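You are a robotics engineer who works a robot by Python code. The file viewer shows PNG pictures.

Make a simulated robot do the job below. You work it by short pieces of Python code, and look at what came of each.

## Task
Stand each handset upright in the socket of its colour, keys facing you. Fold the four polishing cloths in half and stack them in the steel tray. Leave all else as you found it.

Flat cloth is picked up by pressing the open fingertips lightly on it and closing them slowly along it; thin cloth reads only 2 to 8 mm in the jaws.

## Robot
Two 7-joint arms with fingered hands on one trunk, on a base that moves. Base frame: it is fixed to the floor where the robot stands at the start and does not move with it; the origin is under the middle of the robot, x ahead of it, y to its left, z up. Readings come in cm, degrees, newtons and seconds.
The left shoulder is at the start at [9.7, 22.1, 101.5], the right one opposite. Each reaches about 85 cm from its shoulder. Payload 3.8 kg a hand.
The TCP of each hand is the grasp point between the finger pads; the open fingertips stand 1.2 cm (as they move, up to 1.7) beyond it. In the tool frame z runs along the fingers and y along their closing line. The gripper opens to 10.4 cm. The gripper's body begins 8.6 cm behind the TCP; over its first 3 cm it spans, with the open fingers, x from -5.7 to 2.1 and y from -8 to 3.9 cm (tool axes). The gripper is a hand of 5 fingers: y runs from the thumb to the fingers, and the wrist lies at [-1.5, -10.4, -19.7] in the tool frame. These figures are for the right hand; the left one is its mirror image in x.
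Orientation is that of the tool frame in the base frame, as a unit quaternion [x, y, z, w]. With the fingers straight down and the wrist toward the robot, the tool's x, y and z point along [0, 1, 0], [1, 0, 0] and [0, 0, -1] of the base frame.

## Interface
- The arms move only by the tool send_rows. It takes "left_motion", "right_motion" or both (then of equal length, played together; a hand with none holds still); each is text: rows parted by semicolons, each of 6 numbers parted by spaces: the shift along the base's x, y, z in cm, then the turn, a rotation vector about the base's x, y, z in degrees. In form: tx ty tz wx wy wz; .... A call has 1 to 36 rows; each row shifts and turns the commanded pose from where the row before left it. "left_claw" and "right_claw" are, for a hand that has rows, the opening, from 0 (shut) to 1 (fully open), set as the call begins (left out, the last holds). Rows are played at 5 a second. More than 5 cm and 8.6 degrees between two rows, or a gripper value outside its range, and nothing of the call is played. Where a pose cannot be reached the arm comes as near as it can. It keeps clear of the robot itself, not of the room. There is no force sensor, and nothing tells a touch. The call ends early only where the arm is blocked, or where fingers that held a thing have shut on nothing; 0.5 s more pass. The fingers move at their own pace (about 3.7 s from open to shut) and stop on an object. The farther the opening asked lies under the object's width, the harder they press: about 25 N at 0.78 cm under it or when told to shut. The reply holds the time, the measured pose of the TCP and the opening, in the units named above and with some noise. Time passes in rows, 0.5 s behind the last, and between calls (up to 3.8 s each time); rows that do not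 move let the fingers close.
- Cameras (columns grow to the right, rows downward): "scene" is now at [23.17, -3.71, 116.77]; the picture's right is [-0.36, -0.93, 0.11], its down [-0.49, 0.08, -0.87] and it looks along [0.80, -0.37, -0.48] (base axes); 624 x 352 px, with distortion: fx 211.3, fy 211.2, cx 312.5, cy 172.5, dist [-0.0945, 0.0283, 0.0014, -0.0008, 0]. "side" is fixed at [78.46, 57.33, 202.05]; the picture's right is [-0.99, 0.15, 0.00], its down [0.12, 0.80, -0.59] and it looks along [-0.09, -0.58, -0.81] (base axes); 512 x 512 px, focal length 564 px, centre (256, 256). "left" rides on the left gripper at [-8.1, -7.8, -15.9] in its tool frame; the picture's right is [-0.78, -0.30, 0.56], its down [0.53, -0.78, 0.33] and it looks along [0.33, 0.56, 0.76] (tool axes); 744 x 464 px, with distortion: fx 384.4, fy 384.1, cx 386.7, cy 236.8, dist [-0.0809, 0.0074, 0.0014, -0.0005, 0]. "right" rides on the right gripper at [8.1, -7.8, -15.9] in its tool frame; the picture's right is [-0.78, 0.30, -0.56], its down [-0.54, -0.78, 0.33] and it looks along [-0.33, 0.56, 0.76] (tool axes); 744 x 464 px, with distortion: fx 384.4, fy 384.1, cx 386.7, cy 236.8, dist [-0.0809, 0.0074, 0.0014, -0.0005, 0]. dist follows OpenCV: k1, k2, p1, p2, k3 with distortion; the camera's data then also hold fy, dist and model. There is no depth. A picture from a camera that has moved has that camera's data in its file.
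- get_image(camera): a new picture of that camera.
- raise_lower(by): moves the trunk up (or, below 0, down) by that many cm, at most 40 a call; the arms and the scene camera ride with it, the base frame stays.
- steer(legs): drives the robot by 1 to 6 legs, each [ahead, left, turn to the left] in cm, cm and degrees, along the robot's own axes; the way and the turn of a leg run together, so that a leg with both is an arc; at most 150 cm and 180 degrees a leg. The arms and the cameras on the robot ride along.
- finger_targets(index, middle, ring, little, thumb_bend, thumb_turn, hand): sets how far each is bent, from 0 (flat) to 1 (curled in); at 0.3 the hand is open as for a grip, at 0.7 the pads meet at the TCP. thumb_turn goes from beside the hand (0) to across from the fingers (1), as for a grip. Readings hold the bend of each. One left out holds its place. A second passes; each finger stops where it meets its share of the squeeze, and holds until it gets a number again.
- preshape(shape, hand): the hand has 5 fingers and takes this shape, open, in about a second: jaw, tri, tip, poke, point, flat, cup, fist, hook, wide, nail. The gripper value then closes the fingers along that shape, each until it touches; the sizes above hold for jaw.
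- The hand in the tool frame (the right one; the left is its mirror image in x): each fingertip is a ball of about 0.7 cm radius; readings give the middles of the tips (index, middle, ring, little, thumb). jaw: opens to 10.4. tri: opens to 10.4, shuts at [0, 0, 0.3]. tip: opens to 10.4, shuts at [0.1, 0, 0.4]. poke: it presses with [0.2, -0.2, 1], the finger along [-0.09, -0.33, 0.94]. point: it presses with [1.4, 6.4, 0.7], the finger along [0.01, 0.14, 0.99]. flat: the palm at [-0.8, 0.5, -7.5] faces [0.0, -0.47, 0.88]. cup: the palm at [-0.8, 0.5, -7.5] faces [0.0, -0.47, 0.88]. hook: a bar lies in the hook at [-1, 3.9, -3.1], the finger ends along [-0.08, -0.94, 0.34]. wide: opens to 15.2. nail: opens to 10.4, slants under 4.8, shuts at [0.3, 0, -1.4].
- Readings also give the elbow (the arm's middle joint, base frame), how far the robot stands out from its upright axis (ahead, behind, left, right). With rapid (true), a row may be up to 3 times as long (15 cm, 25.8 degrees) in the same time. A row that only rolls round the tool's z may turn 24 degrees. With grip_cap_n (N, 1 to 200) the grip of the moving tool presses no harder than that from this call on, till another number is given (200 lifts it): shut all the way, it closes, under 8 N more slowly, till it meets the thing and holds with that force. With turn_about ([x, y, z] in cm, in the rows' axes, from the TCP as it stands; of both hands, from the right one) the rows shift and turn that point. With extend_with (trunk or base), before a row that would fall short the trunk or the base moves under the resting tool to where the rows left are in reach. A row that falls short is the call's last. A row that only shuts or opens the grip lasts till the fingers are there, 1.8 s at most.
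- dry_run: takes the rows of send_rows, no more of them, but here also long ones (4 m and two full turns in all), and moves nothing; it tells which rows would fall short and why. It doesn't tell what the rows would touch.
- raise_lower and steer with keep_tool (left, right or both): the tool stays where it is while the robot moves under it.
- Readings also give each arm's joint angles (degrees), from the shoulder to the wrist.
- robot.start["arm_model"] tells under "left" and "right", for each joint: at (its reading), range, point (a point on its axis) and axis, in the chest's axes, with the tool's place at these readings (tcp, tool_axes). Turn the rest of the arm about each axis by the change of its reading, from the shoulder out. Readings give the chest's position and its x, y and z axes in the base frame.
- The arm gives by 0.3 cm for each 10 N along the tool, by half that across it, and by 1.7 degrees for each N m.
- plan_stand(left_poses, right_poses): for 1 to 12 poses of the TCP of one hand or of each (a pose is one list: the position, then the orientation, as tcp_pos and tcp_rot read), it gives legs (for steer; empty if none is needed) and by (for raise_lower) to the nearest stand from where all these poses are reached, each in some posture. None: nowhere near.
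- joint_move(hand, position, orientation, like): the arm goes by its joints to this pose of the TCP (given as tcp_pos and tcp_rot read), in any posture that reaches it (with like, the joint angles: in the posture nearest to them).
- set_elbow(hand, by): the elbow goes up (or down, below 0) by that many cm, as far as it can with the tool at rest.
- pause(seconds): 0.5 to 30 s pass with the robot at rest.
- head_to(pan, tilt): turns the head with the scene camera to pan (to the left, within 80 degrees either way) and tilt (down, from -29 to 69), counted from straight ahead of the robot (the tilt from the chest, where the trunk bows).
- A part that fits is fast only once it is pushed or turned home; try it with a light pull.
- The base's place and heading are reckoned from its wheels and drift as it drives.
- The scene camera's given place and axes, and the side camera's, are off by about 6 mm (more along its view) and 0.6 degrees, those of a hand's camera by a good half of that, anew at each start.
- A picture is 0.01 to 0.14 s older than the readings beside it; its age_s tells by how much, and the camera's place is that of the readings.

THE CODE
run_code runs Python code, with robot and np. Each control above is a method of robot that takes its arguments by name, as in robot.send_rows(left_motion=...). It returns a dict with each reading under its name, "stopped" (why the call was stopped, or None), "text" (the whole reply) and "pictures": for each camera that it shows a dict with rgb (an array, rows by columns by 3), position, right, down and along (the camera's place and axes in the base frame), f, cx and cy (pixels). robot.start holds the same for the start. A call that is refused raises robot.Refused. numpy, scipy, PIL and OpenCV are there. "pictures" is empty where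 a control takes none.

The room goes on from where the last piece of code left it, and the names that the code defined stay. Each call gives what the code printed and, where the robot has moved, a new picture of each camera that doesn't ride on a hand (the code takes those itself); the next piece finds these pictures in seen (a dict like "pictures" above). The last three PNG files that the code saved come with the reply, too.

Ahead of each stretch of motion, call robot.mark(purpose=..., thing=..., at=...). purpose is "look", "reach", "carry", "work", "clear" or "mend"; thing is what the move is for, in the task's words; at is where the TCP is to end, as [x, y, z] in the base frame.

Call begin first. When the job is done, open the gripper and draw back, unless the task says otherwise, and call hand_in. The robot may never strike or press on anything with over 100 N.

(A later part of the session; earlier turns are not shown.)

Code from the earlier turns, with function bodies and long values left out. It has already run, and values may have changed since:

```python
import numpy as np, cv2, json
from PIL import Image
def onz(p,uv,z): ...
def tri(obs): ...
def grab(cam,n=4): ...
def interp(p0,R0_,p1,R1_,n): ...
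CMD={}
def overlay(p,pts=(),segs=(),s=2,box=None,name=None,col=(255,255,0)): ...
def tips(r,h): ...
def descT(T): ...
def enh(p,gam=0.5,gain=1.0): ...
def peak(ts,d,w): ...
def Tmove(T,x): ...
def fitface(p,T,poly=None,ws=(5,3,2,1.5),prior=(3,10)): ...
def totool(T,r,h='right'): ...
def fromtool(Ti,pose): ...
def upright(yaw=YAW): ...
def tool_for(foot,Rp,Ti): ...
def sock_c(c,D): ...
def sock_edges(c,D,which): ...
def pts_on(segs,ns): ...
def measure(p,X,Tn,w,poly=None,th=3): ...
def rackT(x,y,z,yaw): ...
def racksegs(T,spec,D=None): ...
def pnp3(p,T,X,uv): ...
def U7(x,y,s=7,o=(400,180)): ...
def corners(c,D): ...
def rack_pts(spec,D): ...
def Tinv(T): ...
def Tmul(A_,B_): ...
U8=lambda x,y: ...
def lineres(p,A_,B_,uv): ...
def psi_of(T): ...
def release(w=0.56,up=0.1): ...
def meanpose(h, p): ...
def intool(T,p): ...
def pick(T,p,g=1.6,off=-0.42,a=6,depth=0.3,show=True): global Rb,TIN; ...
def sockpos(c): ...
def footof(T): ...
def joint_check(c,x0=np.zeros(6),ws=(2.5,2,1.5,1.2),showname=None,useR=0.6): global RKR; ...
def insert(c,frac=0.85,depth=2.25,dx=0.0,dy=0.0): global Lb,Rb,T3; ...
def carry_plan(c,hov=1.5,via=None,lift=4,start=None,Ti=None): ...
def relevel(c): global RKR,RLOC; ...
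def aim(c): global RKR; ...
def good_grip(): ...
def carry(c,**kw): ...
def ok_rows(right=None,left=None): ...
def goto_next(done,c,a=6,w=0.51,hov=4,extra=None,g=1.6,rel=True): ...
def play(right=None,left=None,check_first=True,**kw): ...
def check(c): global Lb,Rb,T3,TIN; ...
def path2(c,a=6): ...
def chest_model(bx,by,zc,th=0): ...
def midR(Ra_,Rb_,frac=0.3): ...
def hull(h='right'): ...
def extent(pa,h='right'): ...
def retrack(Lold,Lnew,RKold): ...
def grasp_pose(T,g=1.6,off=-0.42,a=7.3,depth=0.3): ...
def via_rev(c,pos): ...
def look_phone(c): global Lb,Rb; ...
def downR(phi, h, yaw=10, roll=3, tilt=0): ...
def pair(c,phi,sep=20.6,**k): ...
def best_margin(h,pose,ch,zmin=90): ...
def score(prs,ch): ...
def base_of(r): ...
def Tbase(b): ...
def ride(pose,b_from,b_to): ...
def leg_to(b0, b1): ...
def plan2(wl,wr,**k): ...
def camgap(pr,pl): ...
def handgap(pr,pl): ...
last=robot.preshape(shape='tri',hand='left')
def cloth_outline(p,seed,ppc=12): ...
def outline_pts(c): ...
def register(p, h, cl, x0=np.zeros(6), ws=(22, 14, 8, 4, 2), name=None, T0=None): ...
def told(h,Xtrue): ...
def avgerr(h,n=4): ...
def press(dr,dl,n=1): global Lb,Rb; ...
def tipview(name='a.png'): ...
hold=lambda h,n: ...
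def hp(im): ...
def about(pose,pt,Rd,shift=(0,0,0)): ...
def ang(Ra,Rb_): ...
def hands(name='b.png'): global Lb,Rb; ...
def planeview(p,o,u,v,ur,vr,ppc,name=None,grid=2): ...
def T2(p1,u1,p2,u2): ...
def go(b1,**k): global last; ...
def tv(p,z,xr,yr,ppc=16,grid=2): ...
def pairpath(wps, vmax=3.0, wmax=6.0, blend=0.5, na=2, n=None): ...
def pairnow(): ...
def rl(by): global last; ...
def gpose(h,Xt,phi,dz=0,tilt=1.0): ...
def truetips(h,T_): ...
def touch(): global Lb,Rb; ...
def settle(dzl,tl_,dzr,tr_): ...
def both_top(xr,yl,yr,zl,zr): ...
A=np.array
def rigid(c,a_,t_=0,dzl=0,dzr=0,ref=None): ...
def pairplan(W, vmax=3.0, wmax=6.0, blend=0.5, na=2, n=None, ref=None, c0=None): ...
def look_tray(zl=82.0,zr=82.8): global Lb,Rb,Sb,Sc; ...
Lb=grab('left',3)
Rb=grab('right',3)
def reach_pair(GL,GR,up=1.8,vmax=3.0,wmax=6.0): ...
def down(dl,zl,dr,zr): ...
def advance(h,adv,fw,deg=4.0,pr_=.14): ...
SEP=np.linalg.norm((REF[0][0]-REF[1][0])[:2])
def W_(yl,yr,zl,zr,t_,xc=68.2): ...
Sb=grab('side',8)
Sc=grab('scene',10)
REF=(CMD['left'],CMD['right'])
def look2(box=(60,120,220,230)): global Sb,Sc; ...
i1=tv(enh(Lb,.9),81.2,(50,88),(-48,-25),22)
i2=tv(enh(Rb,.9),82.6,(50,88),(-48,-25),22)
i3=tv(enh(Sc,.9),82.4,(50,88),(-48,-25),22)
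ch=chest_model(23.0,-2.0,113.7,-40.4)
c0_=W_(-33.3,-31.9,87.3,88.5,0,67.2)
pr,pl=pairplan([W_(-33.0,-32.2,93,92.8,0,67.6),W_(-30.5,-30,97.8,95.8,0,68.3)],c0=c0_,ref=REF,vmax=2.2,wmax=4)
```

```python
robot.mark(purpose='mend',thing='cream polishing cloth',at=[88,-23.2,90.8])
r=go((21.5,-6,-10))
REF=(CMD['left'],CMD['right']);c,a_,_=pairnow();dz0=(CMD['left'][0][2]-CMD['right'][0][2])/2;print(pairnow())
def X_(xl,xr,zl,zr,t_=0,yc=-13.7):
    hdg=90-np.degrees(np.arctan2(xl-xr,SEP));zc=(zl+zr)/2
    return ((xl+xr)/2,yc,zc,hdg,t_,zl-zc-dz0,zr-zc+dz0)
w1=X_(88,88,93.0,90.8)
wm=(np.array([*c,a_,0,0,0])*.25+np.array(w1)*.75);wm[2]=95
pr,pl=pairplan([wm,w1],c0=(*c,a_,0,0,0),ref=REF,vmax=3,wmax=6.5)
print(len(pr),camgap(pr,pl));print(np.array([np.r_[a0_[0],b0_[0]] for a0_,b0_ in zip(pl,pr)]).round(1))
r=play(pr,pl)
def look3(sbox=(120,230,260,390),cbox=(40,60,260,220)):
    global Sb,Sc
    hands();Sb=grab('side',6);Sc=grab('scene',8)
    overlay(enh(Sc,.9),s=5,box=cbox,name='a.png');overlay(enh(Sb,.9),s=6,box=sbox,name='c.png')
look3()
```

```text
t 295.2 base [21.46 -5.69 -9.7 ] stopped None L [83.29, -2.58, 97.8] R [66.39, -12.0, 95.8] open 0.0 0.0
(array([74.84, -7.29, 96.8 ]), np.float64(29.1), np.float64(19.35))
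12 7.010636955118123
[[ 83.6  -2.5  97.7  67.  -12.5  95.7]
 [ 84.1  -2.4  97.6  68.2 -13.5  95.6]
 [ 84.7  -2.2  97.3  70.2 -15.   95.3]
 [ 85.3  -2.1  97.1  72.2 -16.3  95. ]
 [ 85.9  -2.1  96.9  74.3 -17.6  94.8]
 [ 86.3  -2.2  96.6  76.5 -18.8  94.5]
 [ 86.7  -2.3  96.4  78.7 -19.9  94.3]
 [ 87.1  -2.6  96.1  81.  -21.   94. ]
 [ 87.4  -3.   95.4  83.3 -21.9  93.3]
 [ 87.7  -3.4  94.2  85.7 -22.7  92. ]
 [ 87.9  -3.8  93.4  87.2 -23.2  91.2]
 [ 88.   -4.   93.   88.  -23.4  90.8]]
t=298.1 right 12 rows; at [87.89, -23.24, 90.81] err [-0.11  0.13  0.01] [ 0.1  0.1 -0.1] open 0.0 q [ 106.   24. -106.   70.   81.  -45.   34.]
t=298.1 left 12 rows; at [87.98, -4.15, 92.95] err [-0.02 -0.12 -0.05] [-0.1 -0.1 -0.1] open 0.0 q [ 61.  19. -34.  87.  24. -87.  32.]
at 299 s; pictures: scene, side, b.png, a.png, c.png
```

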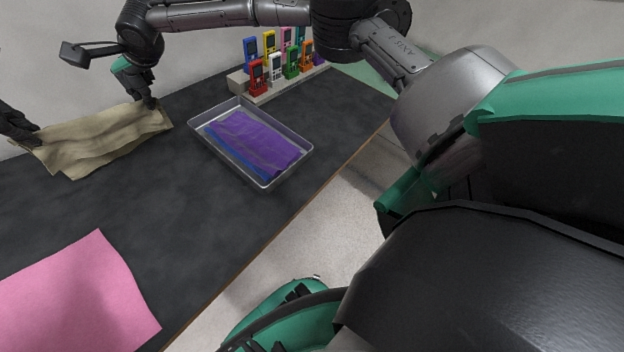

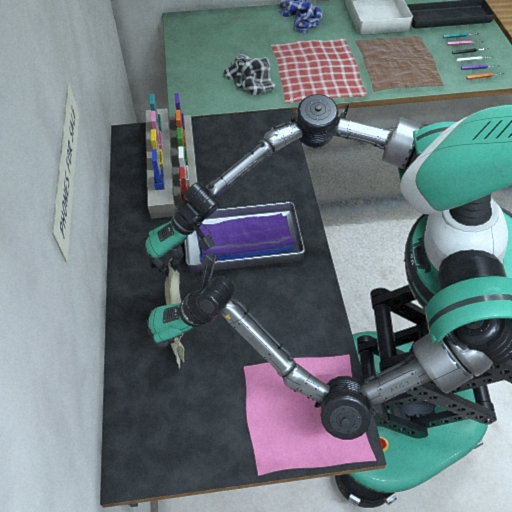

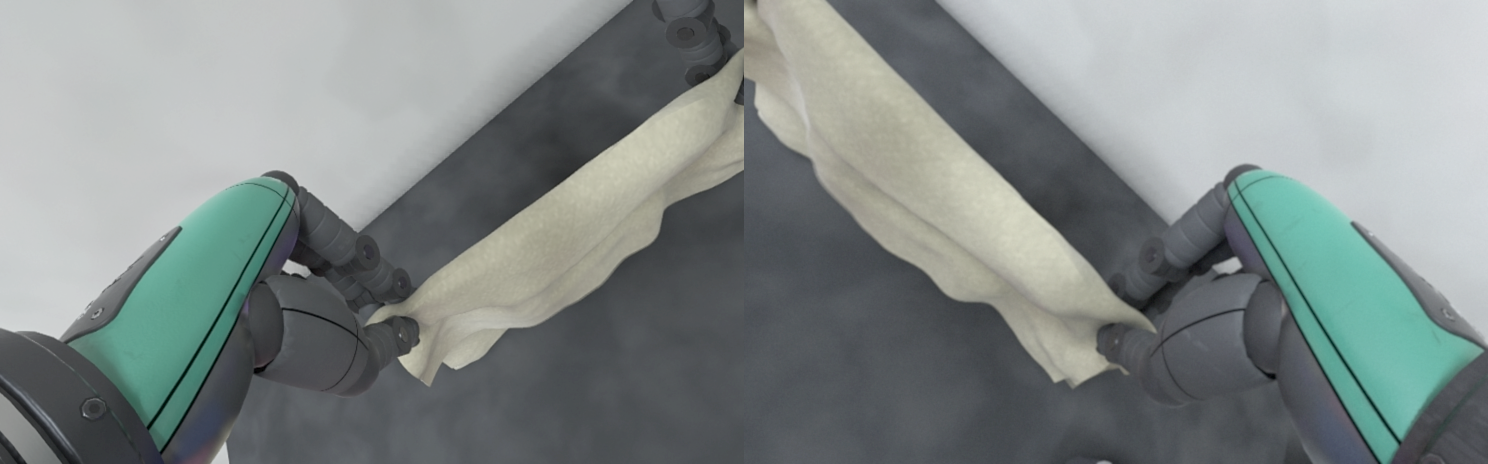

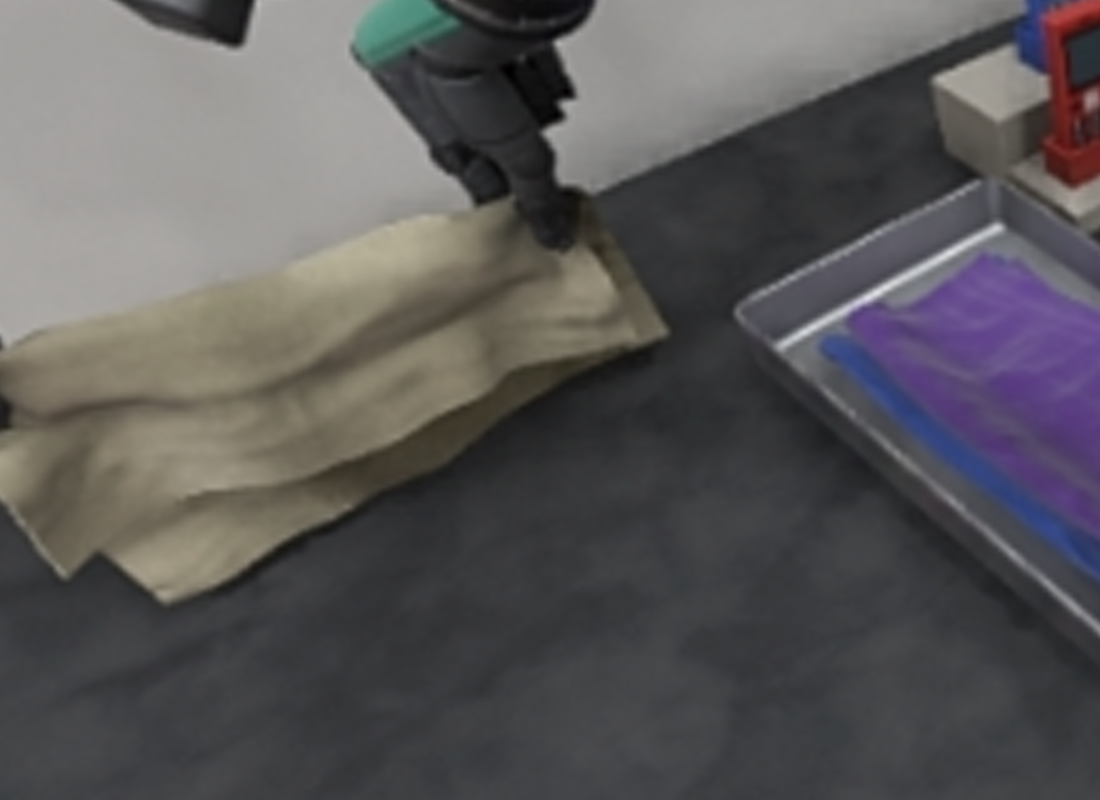

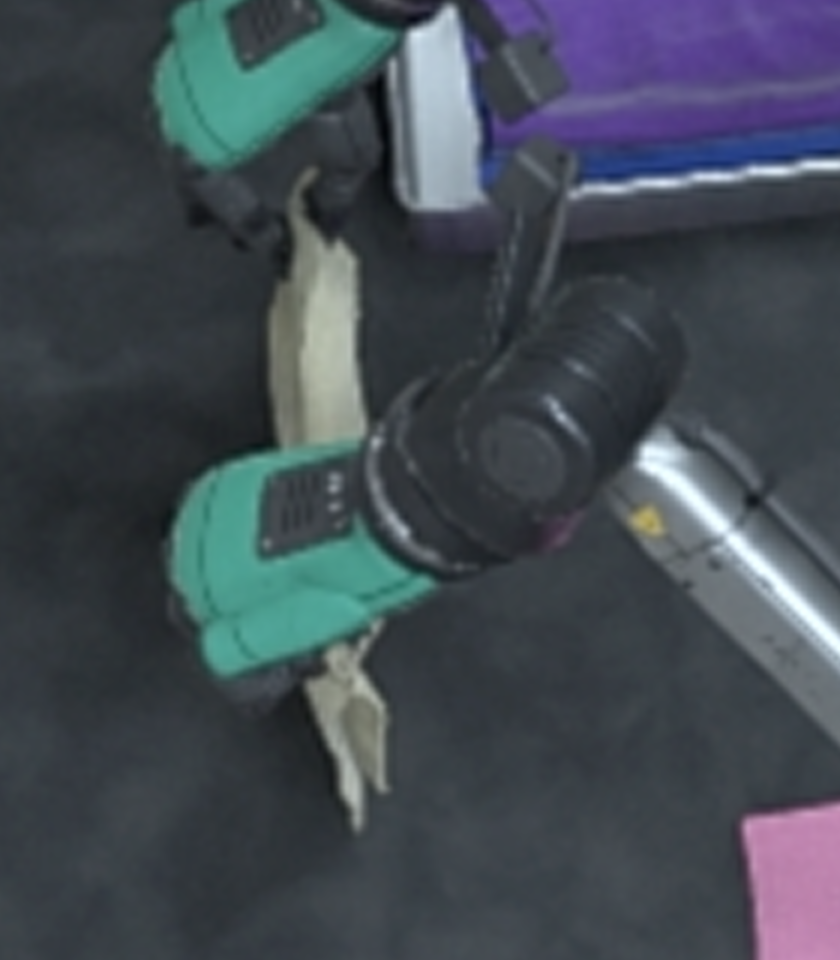

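```python
robot.mark(purpose='mend',thing='cream polishing cloth',at=[78,-23.3,88.7])
pr,pl=pairplan([X_(86.5,86.5,91.2,89.4),X_(82,82,89.6,88.9),X_(78,78,88.9,88.6)],c0=w1,ref=REF,vmax=1.3,wmax=4,blend=.35)
r=play(pr,pl)
look3(sbox=(130,230,270,390))
```

```text
t=301.6 right 11 rows; at [77.96, -23.28, 88.61] err [-0.04  0.09  0.01] [0.1 0.1 0. ] open 0.0 q [ 110.   40. -111.  100.   64.  -46.   55.]
t=301.6 left 11 rows; at [77.98, -4.06, 88.94] err [-0.02 -0.03  0.04] [-0.  -0.2 -0.2] open 0.0 q [ 46.  26. -34. 111.  20. -93.  41.]
at 302 s; pictures: scene, side, b.png, a.png, c.png
```

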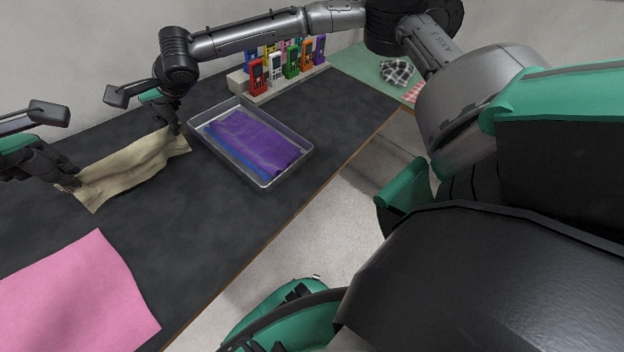

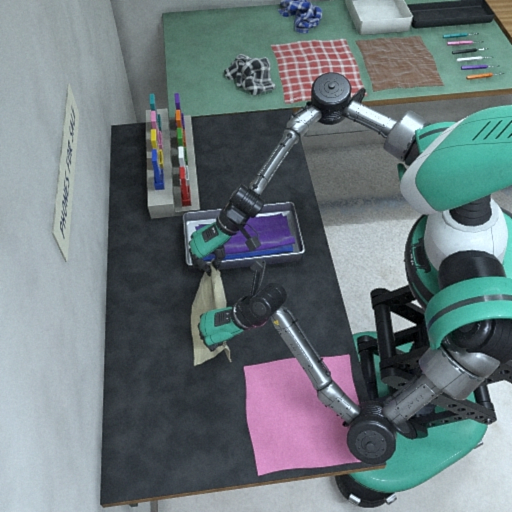

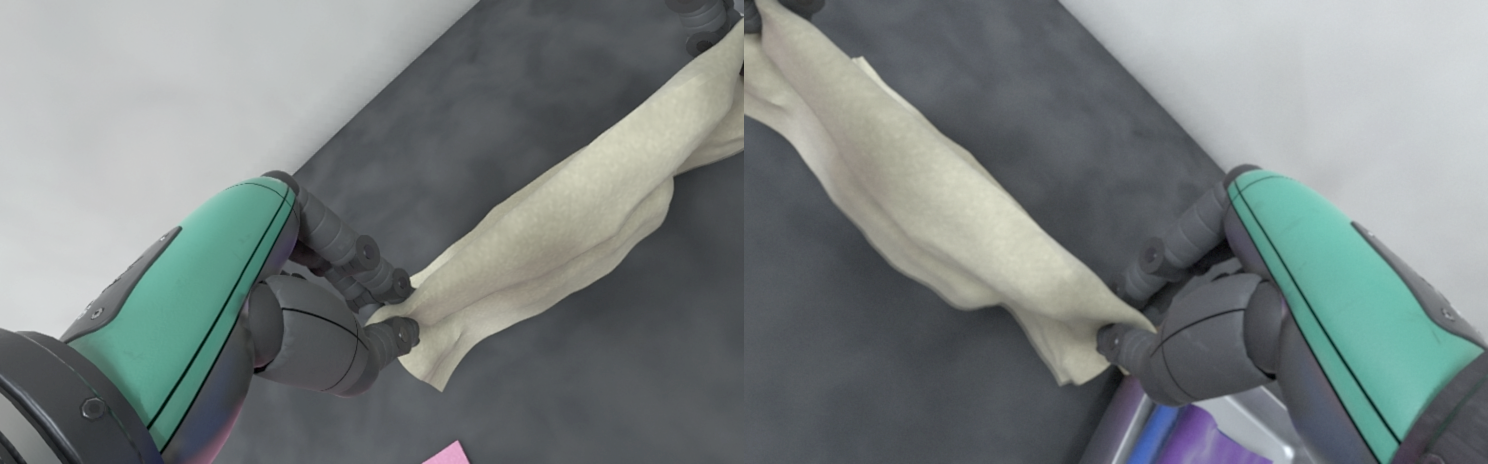

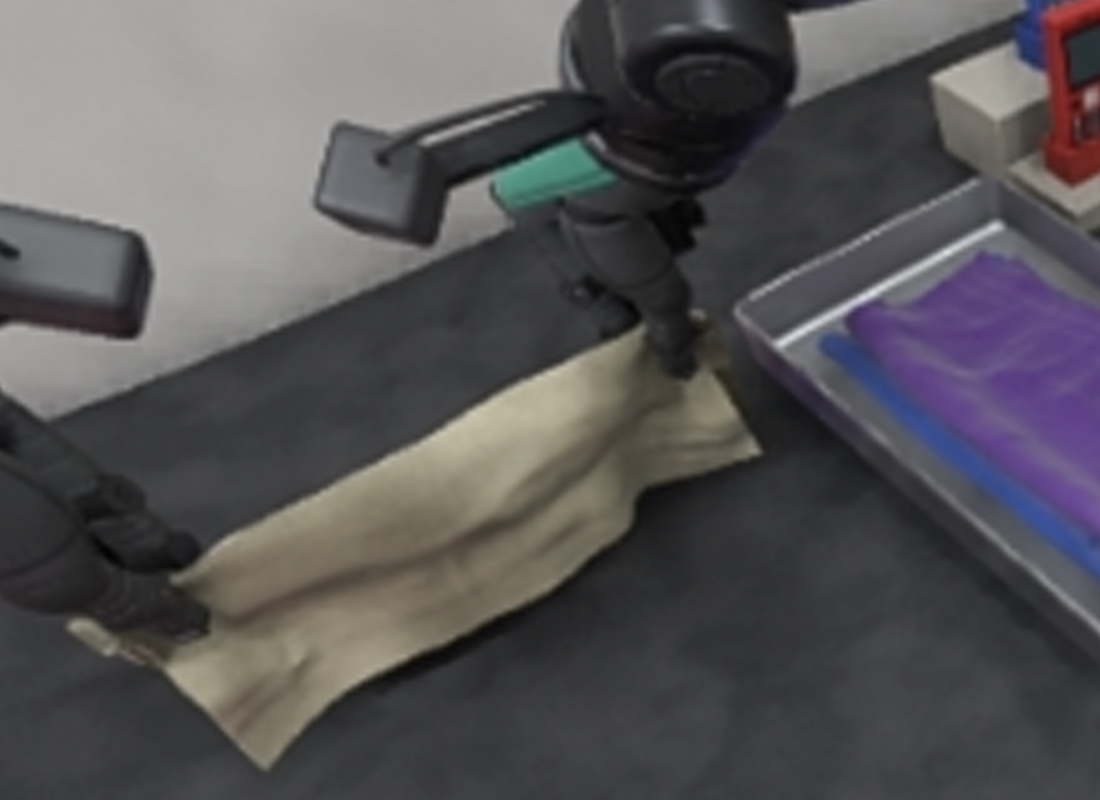

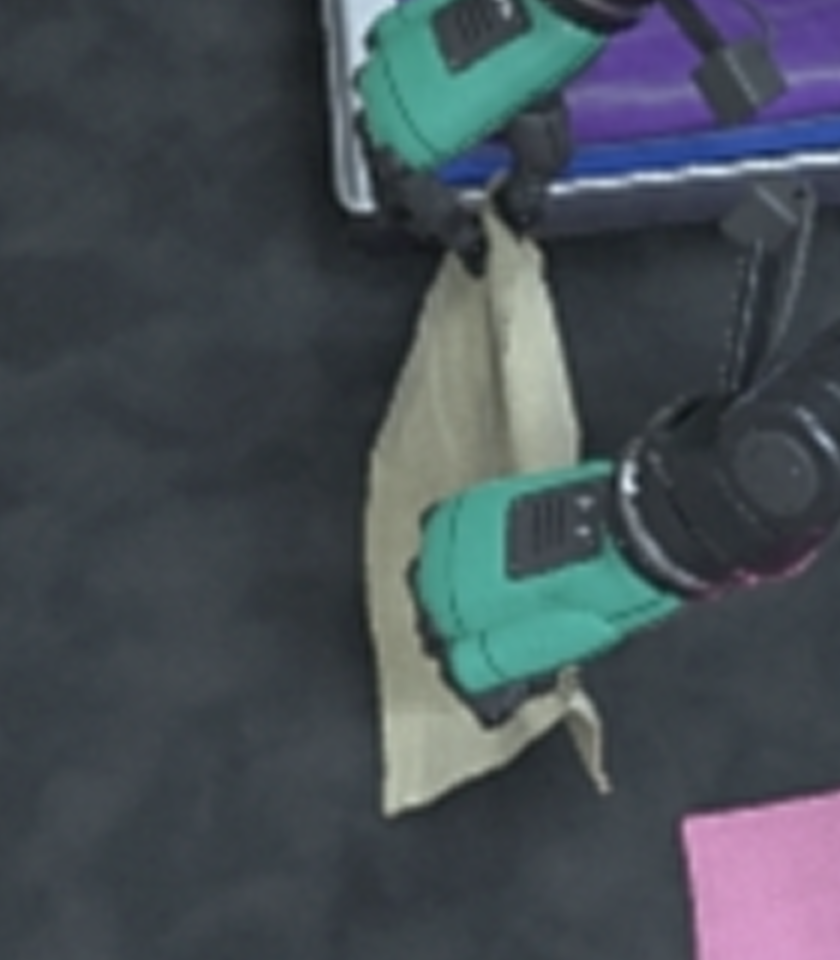

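```python
w2=X_(78,78,88.9,88.6)
w3=X_(80.0,79.0,84.0,84.4)
pr,pl=pairplan([X_(77.7,76.9,88.1,87.6),X_(79.4,78.3,86.7,86.4),w3],c0=w2,ref=REF,vmax=1.0,wmax=4,blend=.25,na=1)
robot.mark(purpose='mend',thing='cream polishing cloth',at=[79,-23.3,84.4])
r=play(pr,pl)
look3(sbox=(130,230,270,390))
```

```text
t=304.1 right 8 rows; at [78.98, -23.26, 84.39] err [-0.02  0.1  -0.01] [ 0.2 -0.1 -0.3] open 0.0 q [ 106.   36. -113.   96.   58.  -44.   62.]
t=304.1 left 8 rows; at [79.96, -4.11, 84.01] err [-0.04 -0.07  0.01] [-0.2 -0.1 -0. ] open 0.0 q [ 43.  27. -36. 104.  20. -83.  38.]
at 304 s; pictures: scene, side, b.png, a.png, c.png
```

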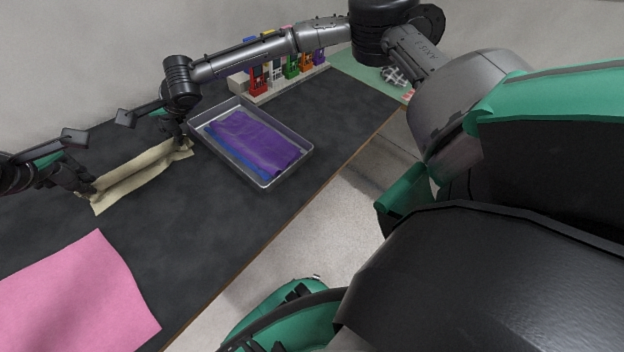

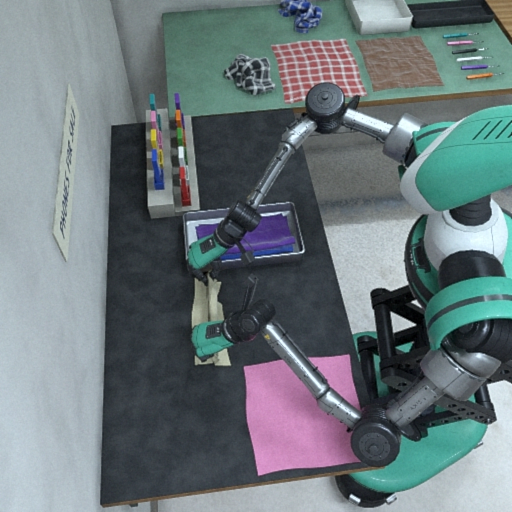

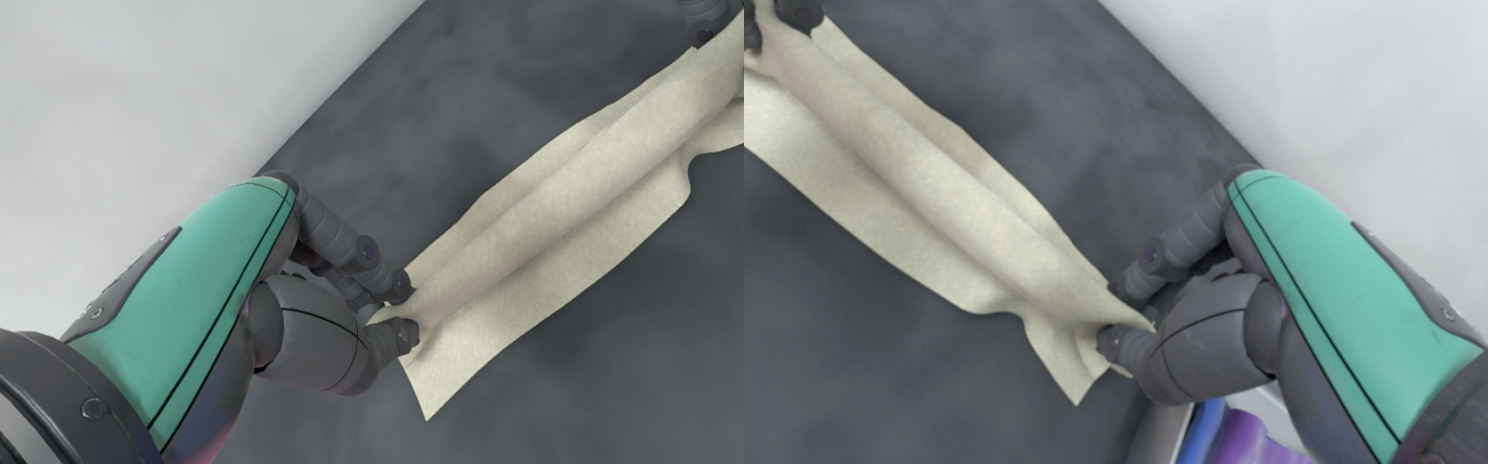

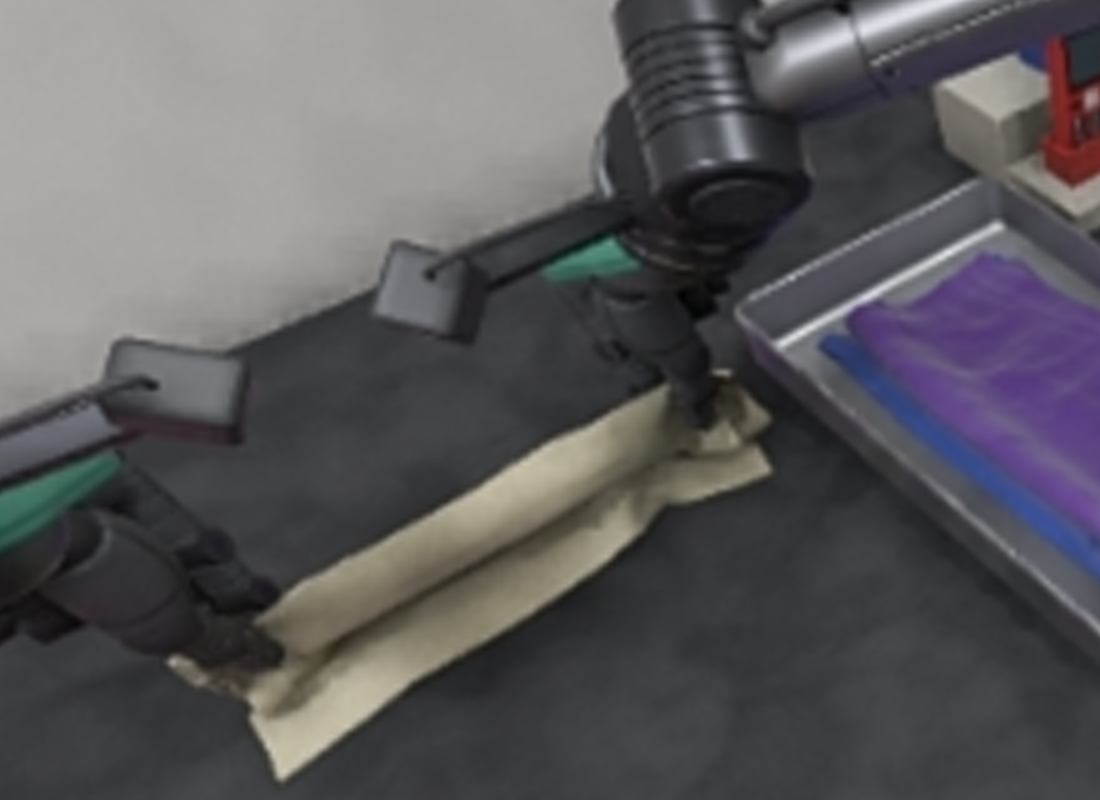

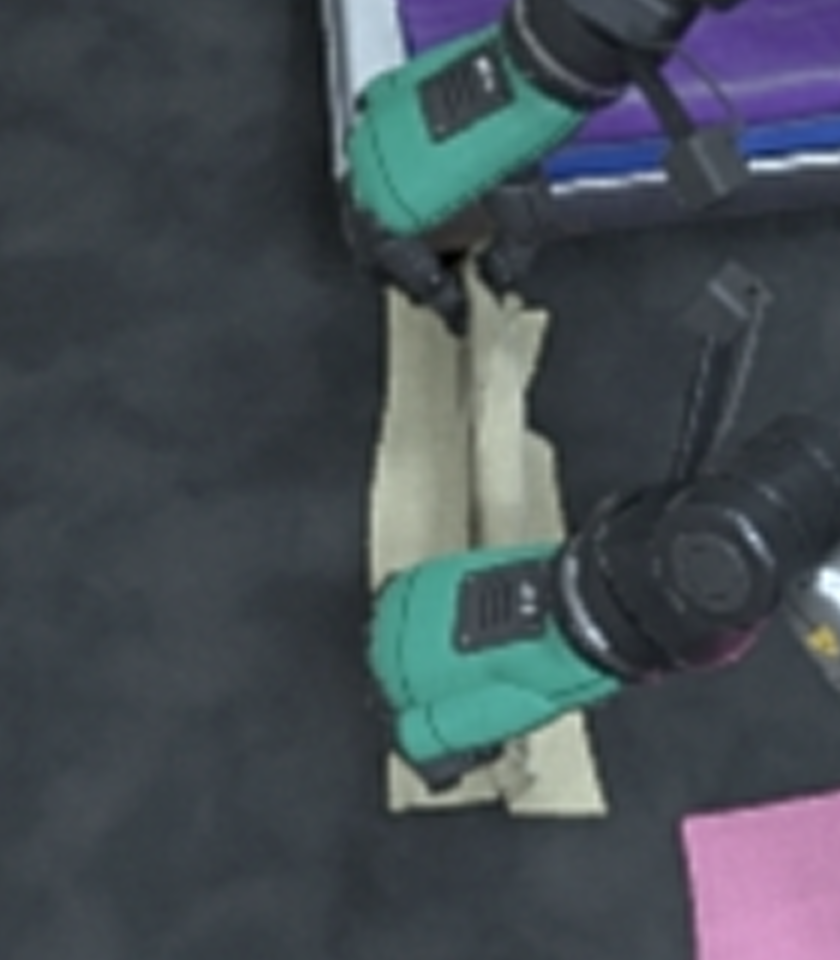

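```python
Lb=grab('left',3);Rb=grab('right',3)
i1=tv(enh(Lb,.9),80.7,(70,92),(-29,3),24);i2=tv(enh(Rb,.9),81.3,(70,92),(-29,3),24);i3=tv(enh(Sb,.9),80.8,(70,92),(-29,3),24);i4=tv(enh(Sc,.9),80.8,(70,92),(-29,3),24)
Image.fromarray(np.vstack([np.hstack([i1,i2]),np.hstack([i3,i4])])).save('a.png')
print(tips(last,'left')[[0,1,4]].round(1),tips(last,'right').round(1))
```

```text
[[79.8 -5.1 83.7]
 [80.  -3.2 83.7]
 [78.8 -4.1 83.7]] [[ 78.7 -22.4  84.1]
 [ 78.9 -24.2  84.1]
 [ 78.6 -26.   90.9]
 [ 78.8 -27.1  91.4]
 [ 77.5 -23.4  84. ]]
at 304 s; pictures: a.png
```

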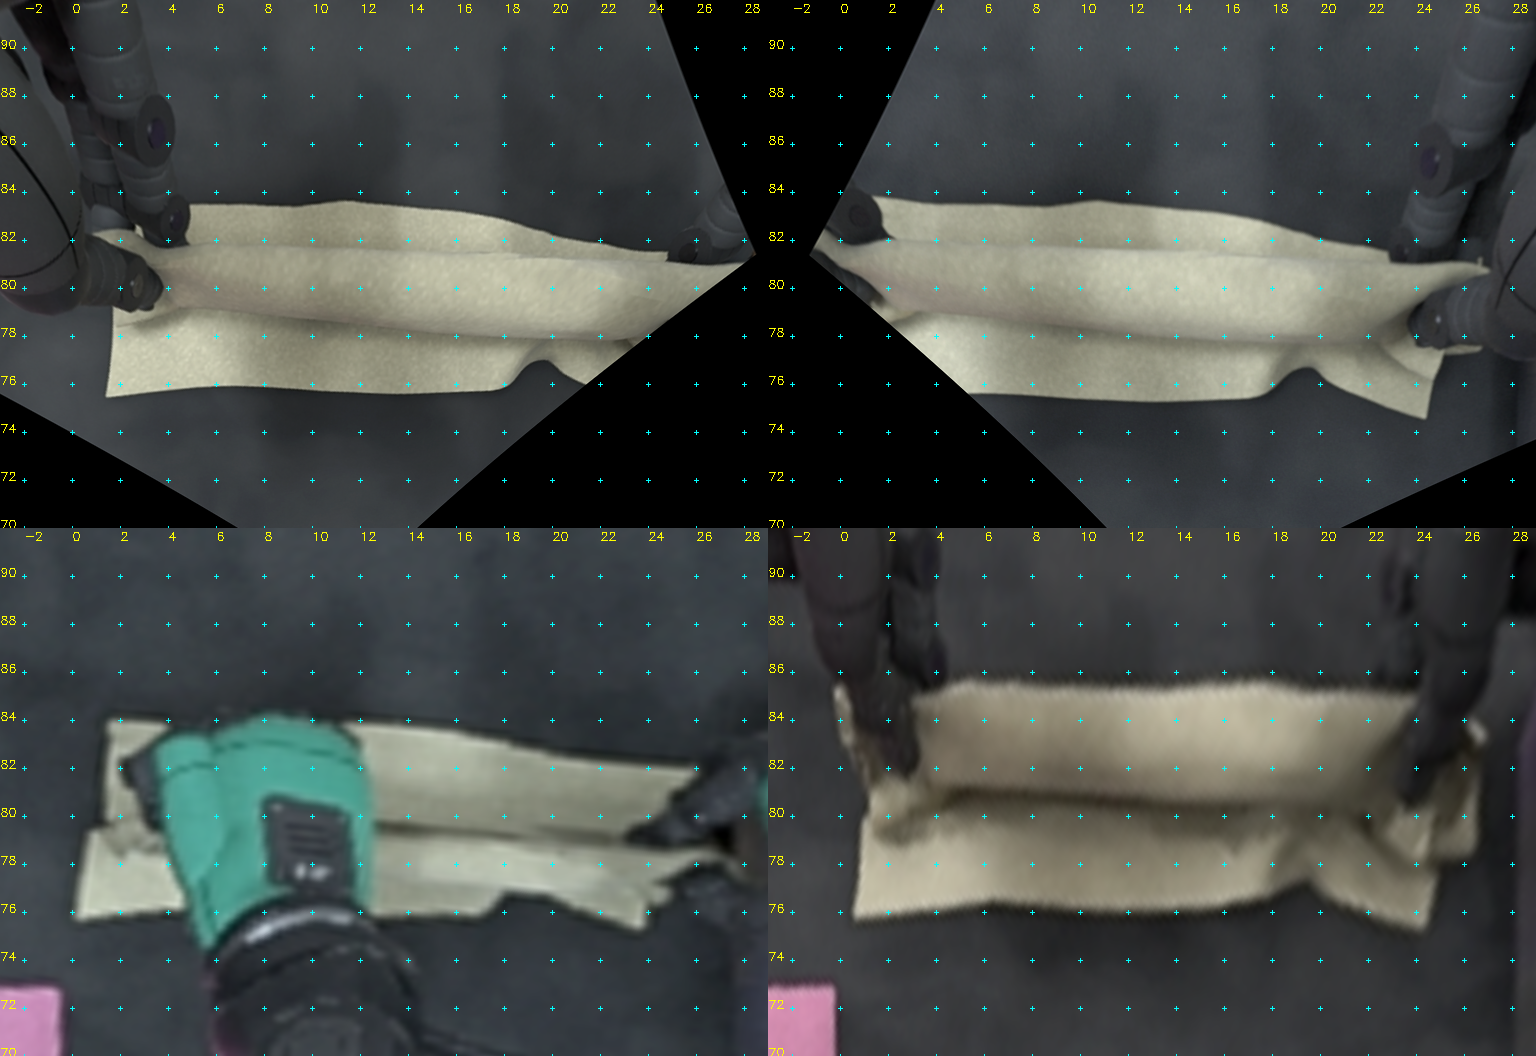

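```python
robot.mark(purpose='mend',thing='cream polishing cloth',at=[78.2,-22.9,81.55])
RL=downR(0,'left',yaw=9.5,roll=1.4,tilt=1.2);RR=downR(0,'right',yaw=9.5,roll=1.4,tilt=2.1)
print(ang(RL,CMD['left'][1]),ang(RR,CMD['right'][1]))
def seq(h,wps,ns):
    out=[];st=CMD[h]
    for w,n in zip(wps,ns):
        w=(np.array(w[0],float),st[1] if w[1] is None else w[1]);out+=list(interp(st[0],st[1],w[0],w[1],n));st=w
    return out
pl=seq('left',[([79.6,-4.0,83.3],RL),([79.6,-4.0,81.6],RL),([79.6,-4.0,81.1],RL)],[6,2,2])
pr=seq('right',[([78.2,-22.9,83.9],RR),([78.2,-22.9,82.1],RR),([78.2,-22.9,81.6],RR)],[6,2,2])
r=play(pr,pl,rc=.36,lc=.42)
touch();look3(sbox=(130,230,270,390))
```

```text
2.2033593756699257 2.3543132118989383
t=306.6 right 10 rows; at [78.16, -22.83, 81.77] err [-0.04  0.07  0.17] [ 0.2 -0.  -0.4] open 3.81 q [ 102.   36. -114.   96.   54.  -42.   62.]
t=306.6 left 10 rows; at [79.56, -3.96, 81.27] err [-0.04  0.04  0.17] [ 0.1  0.  -0.1] open 4.35 q [ 41.  26. -37. 103.  17. -81.  40.]
left cmd [79.6 -4.  81.1] err [-0.04  0.04  0.18] [ 0.14 -0.06 -0.15] open 4.35 [[-0.91, 2.85, 0.4], [0.88, 2.93, 0.36], [-0.04, -2.95, 0.37]]
right cmd [ 78.2 -22.9  81.6] err [-0.03  0.04  0.19] [ 0.21 -0.03 -0.32] open 3.81 [[0.89, 2.64, 0.37], [-0.94, 2.61, 0.45], [0.11, -2.65, 0.24]]
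at 307 s; pictures: scene, side, b.png, a.png, c.png
```

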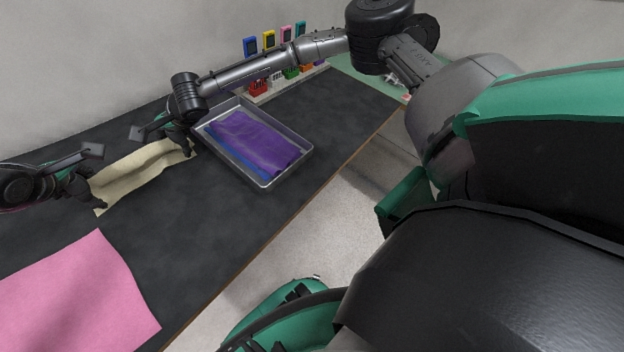

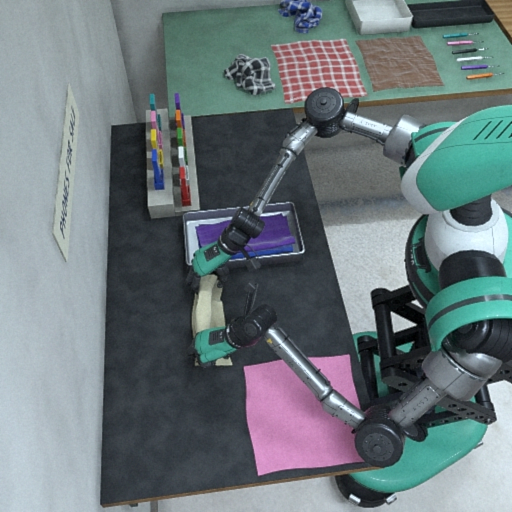

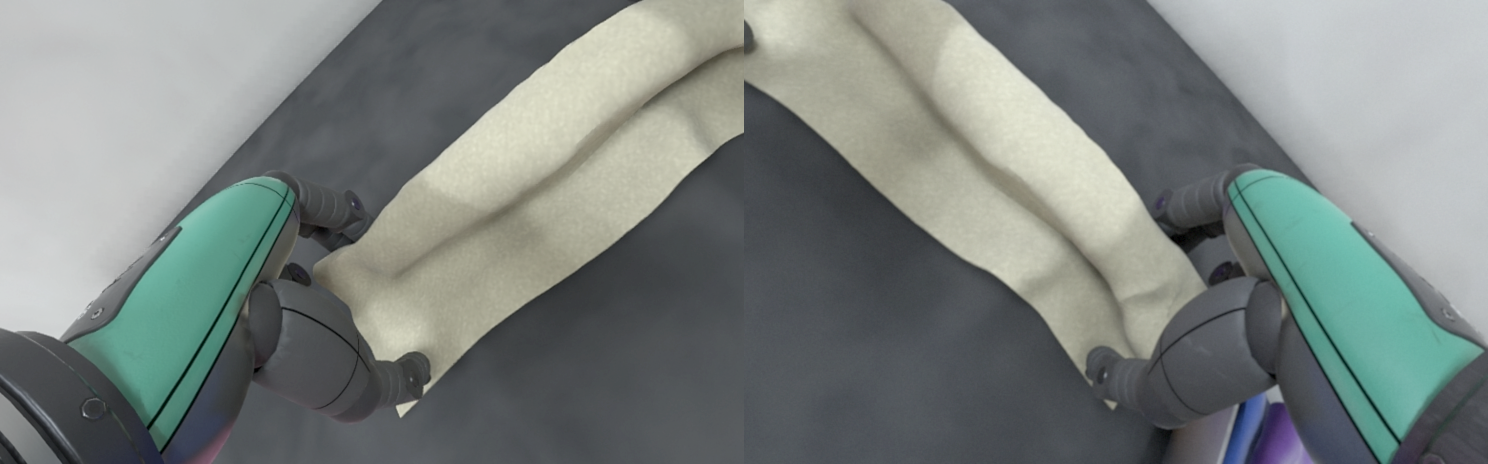

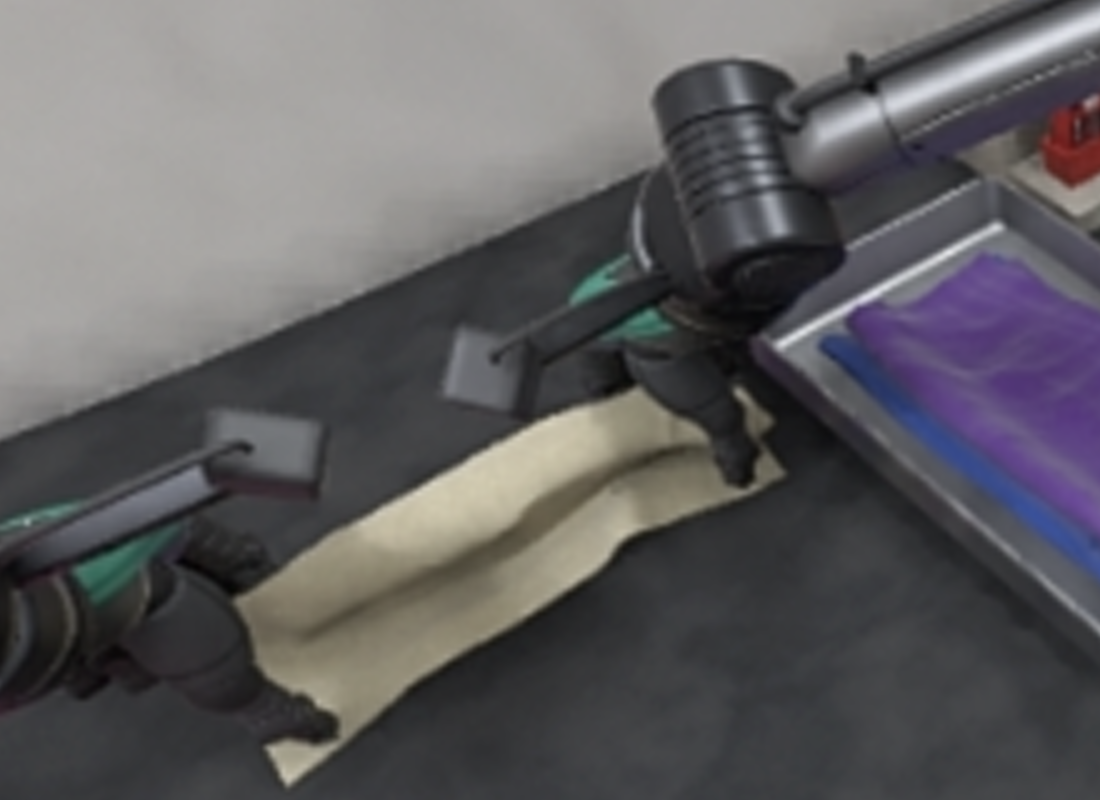

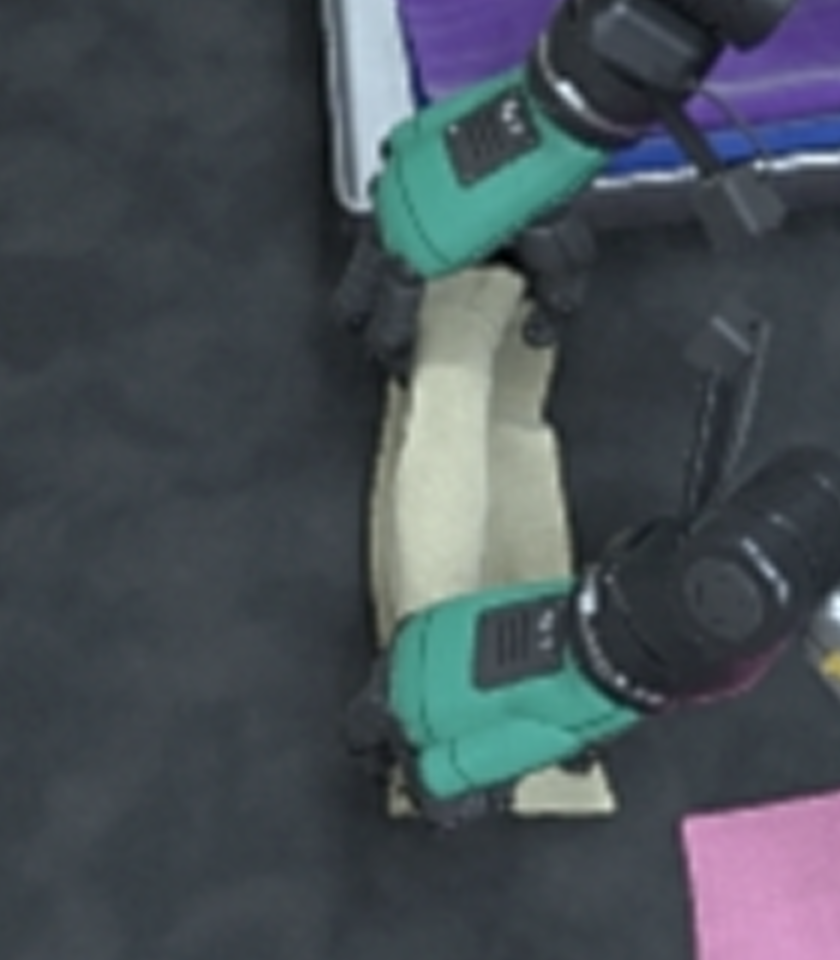

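```python
robot.mark(purpose='mend',thing='cream polishing cloth',at=[78.2,-22.7,81.4])
nn=12
pl=[(CMD['left'][0]+np.array([0,-.1,-.2])*min(1,(k+1)/9),CMD['left'][1]) for k in range(nn)]
pr=[(CMD['right'][0]+np.array([0,.25,-.2])*min(1,(k+1)/9),CMD['right'][1]) for k in range(nn)]
r=play(pr,pl,rc=1,lc=1)
touch();look3(sbox=(130,230,270,390))
def four(xr=(62,96),yr=(-29,3),name='a.png',ppc=22):
    i1=tv(enh(Lb,.9),80.7,xr,yr,ppc);i2=tv(enh(Rb,.9),81.3,xr,yr,ppc);i3=tv(enh(Sb,.9),80.8,xr,yr,ppc);i4=tv(enh(Sc,.9),80.8,xr,yr,ppc)
    Image.fromarray(np.vstack([np.hstack([i1,i2]),np.hstack([i3,i4])])).save(name)
    print('tips L',tips(last,'left')[[0,1,4]].round(1).tolist(),'R',tips(last,'right')[[0,1,4]].round(1).tolist())
four((66,92),name='c.png')
```

```text
t=310.6 right 12 rows; at [78.19, -22.58, 81.51] err [-0.01  0.07  0.11] [ 0.2 -0.  -0.2] open 9.83 q [ 102.   36. -113.   96.   54.  -42.   63.]
t=310.6 left 12 rows; at [79.56, -4.02, 81.03] err [-0.04  0.08  0.13] [ 0.2 -0.2 -0.1] open 9.96 q [ 40.  26. -38. 103.  17. -81.  40.]
left cmd [79.6 -4.1 80.9] err [-0.03  0.08  0.13] [ 0.17 -0.17 -0.17] open 9.96 [[-0.88, 5.74, 0.34], [0.91, 5.94, 0.39], [0.01, -6.03, 0.09]]
right cmd [ 78.2  -22.65  81.4 ] err [0.01 0.06 0.11] [ 0.16 -0.01 -0.27] open 9.83 [[0.87, 5.68, 0.32], [-0.89, 5.95, 0.41], [0.03, -6.03, 0.14]]
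tips L [[85.1, -5.9, 80.8], [85.6, -4.1, 80.8], [73.6, -3.0, 80.8]] R [[83.7, -20.8, 81.4], [84.2, -22.5, 81.3], [72.2, -23.5, 81.1]]
at 311 s; pictures: scene, side, b.png, a.png, c.png
```

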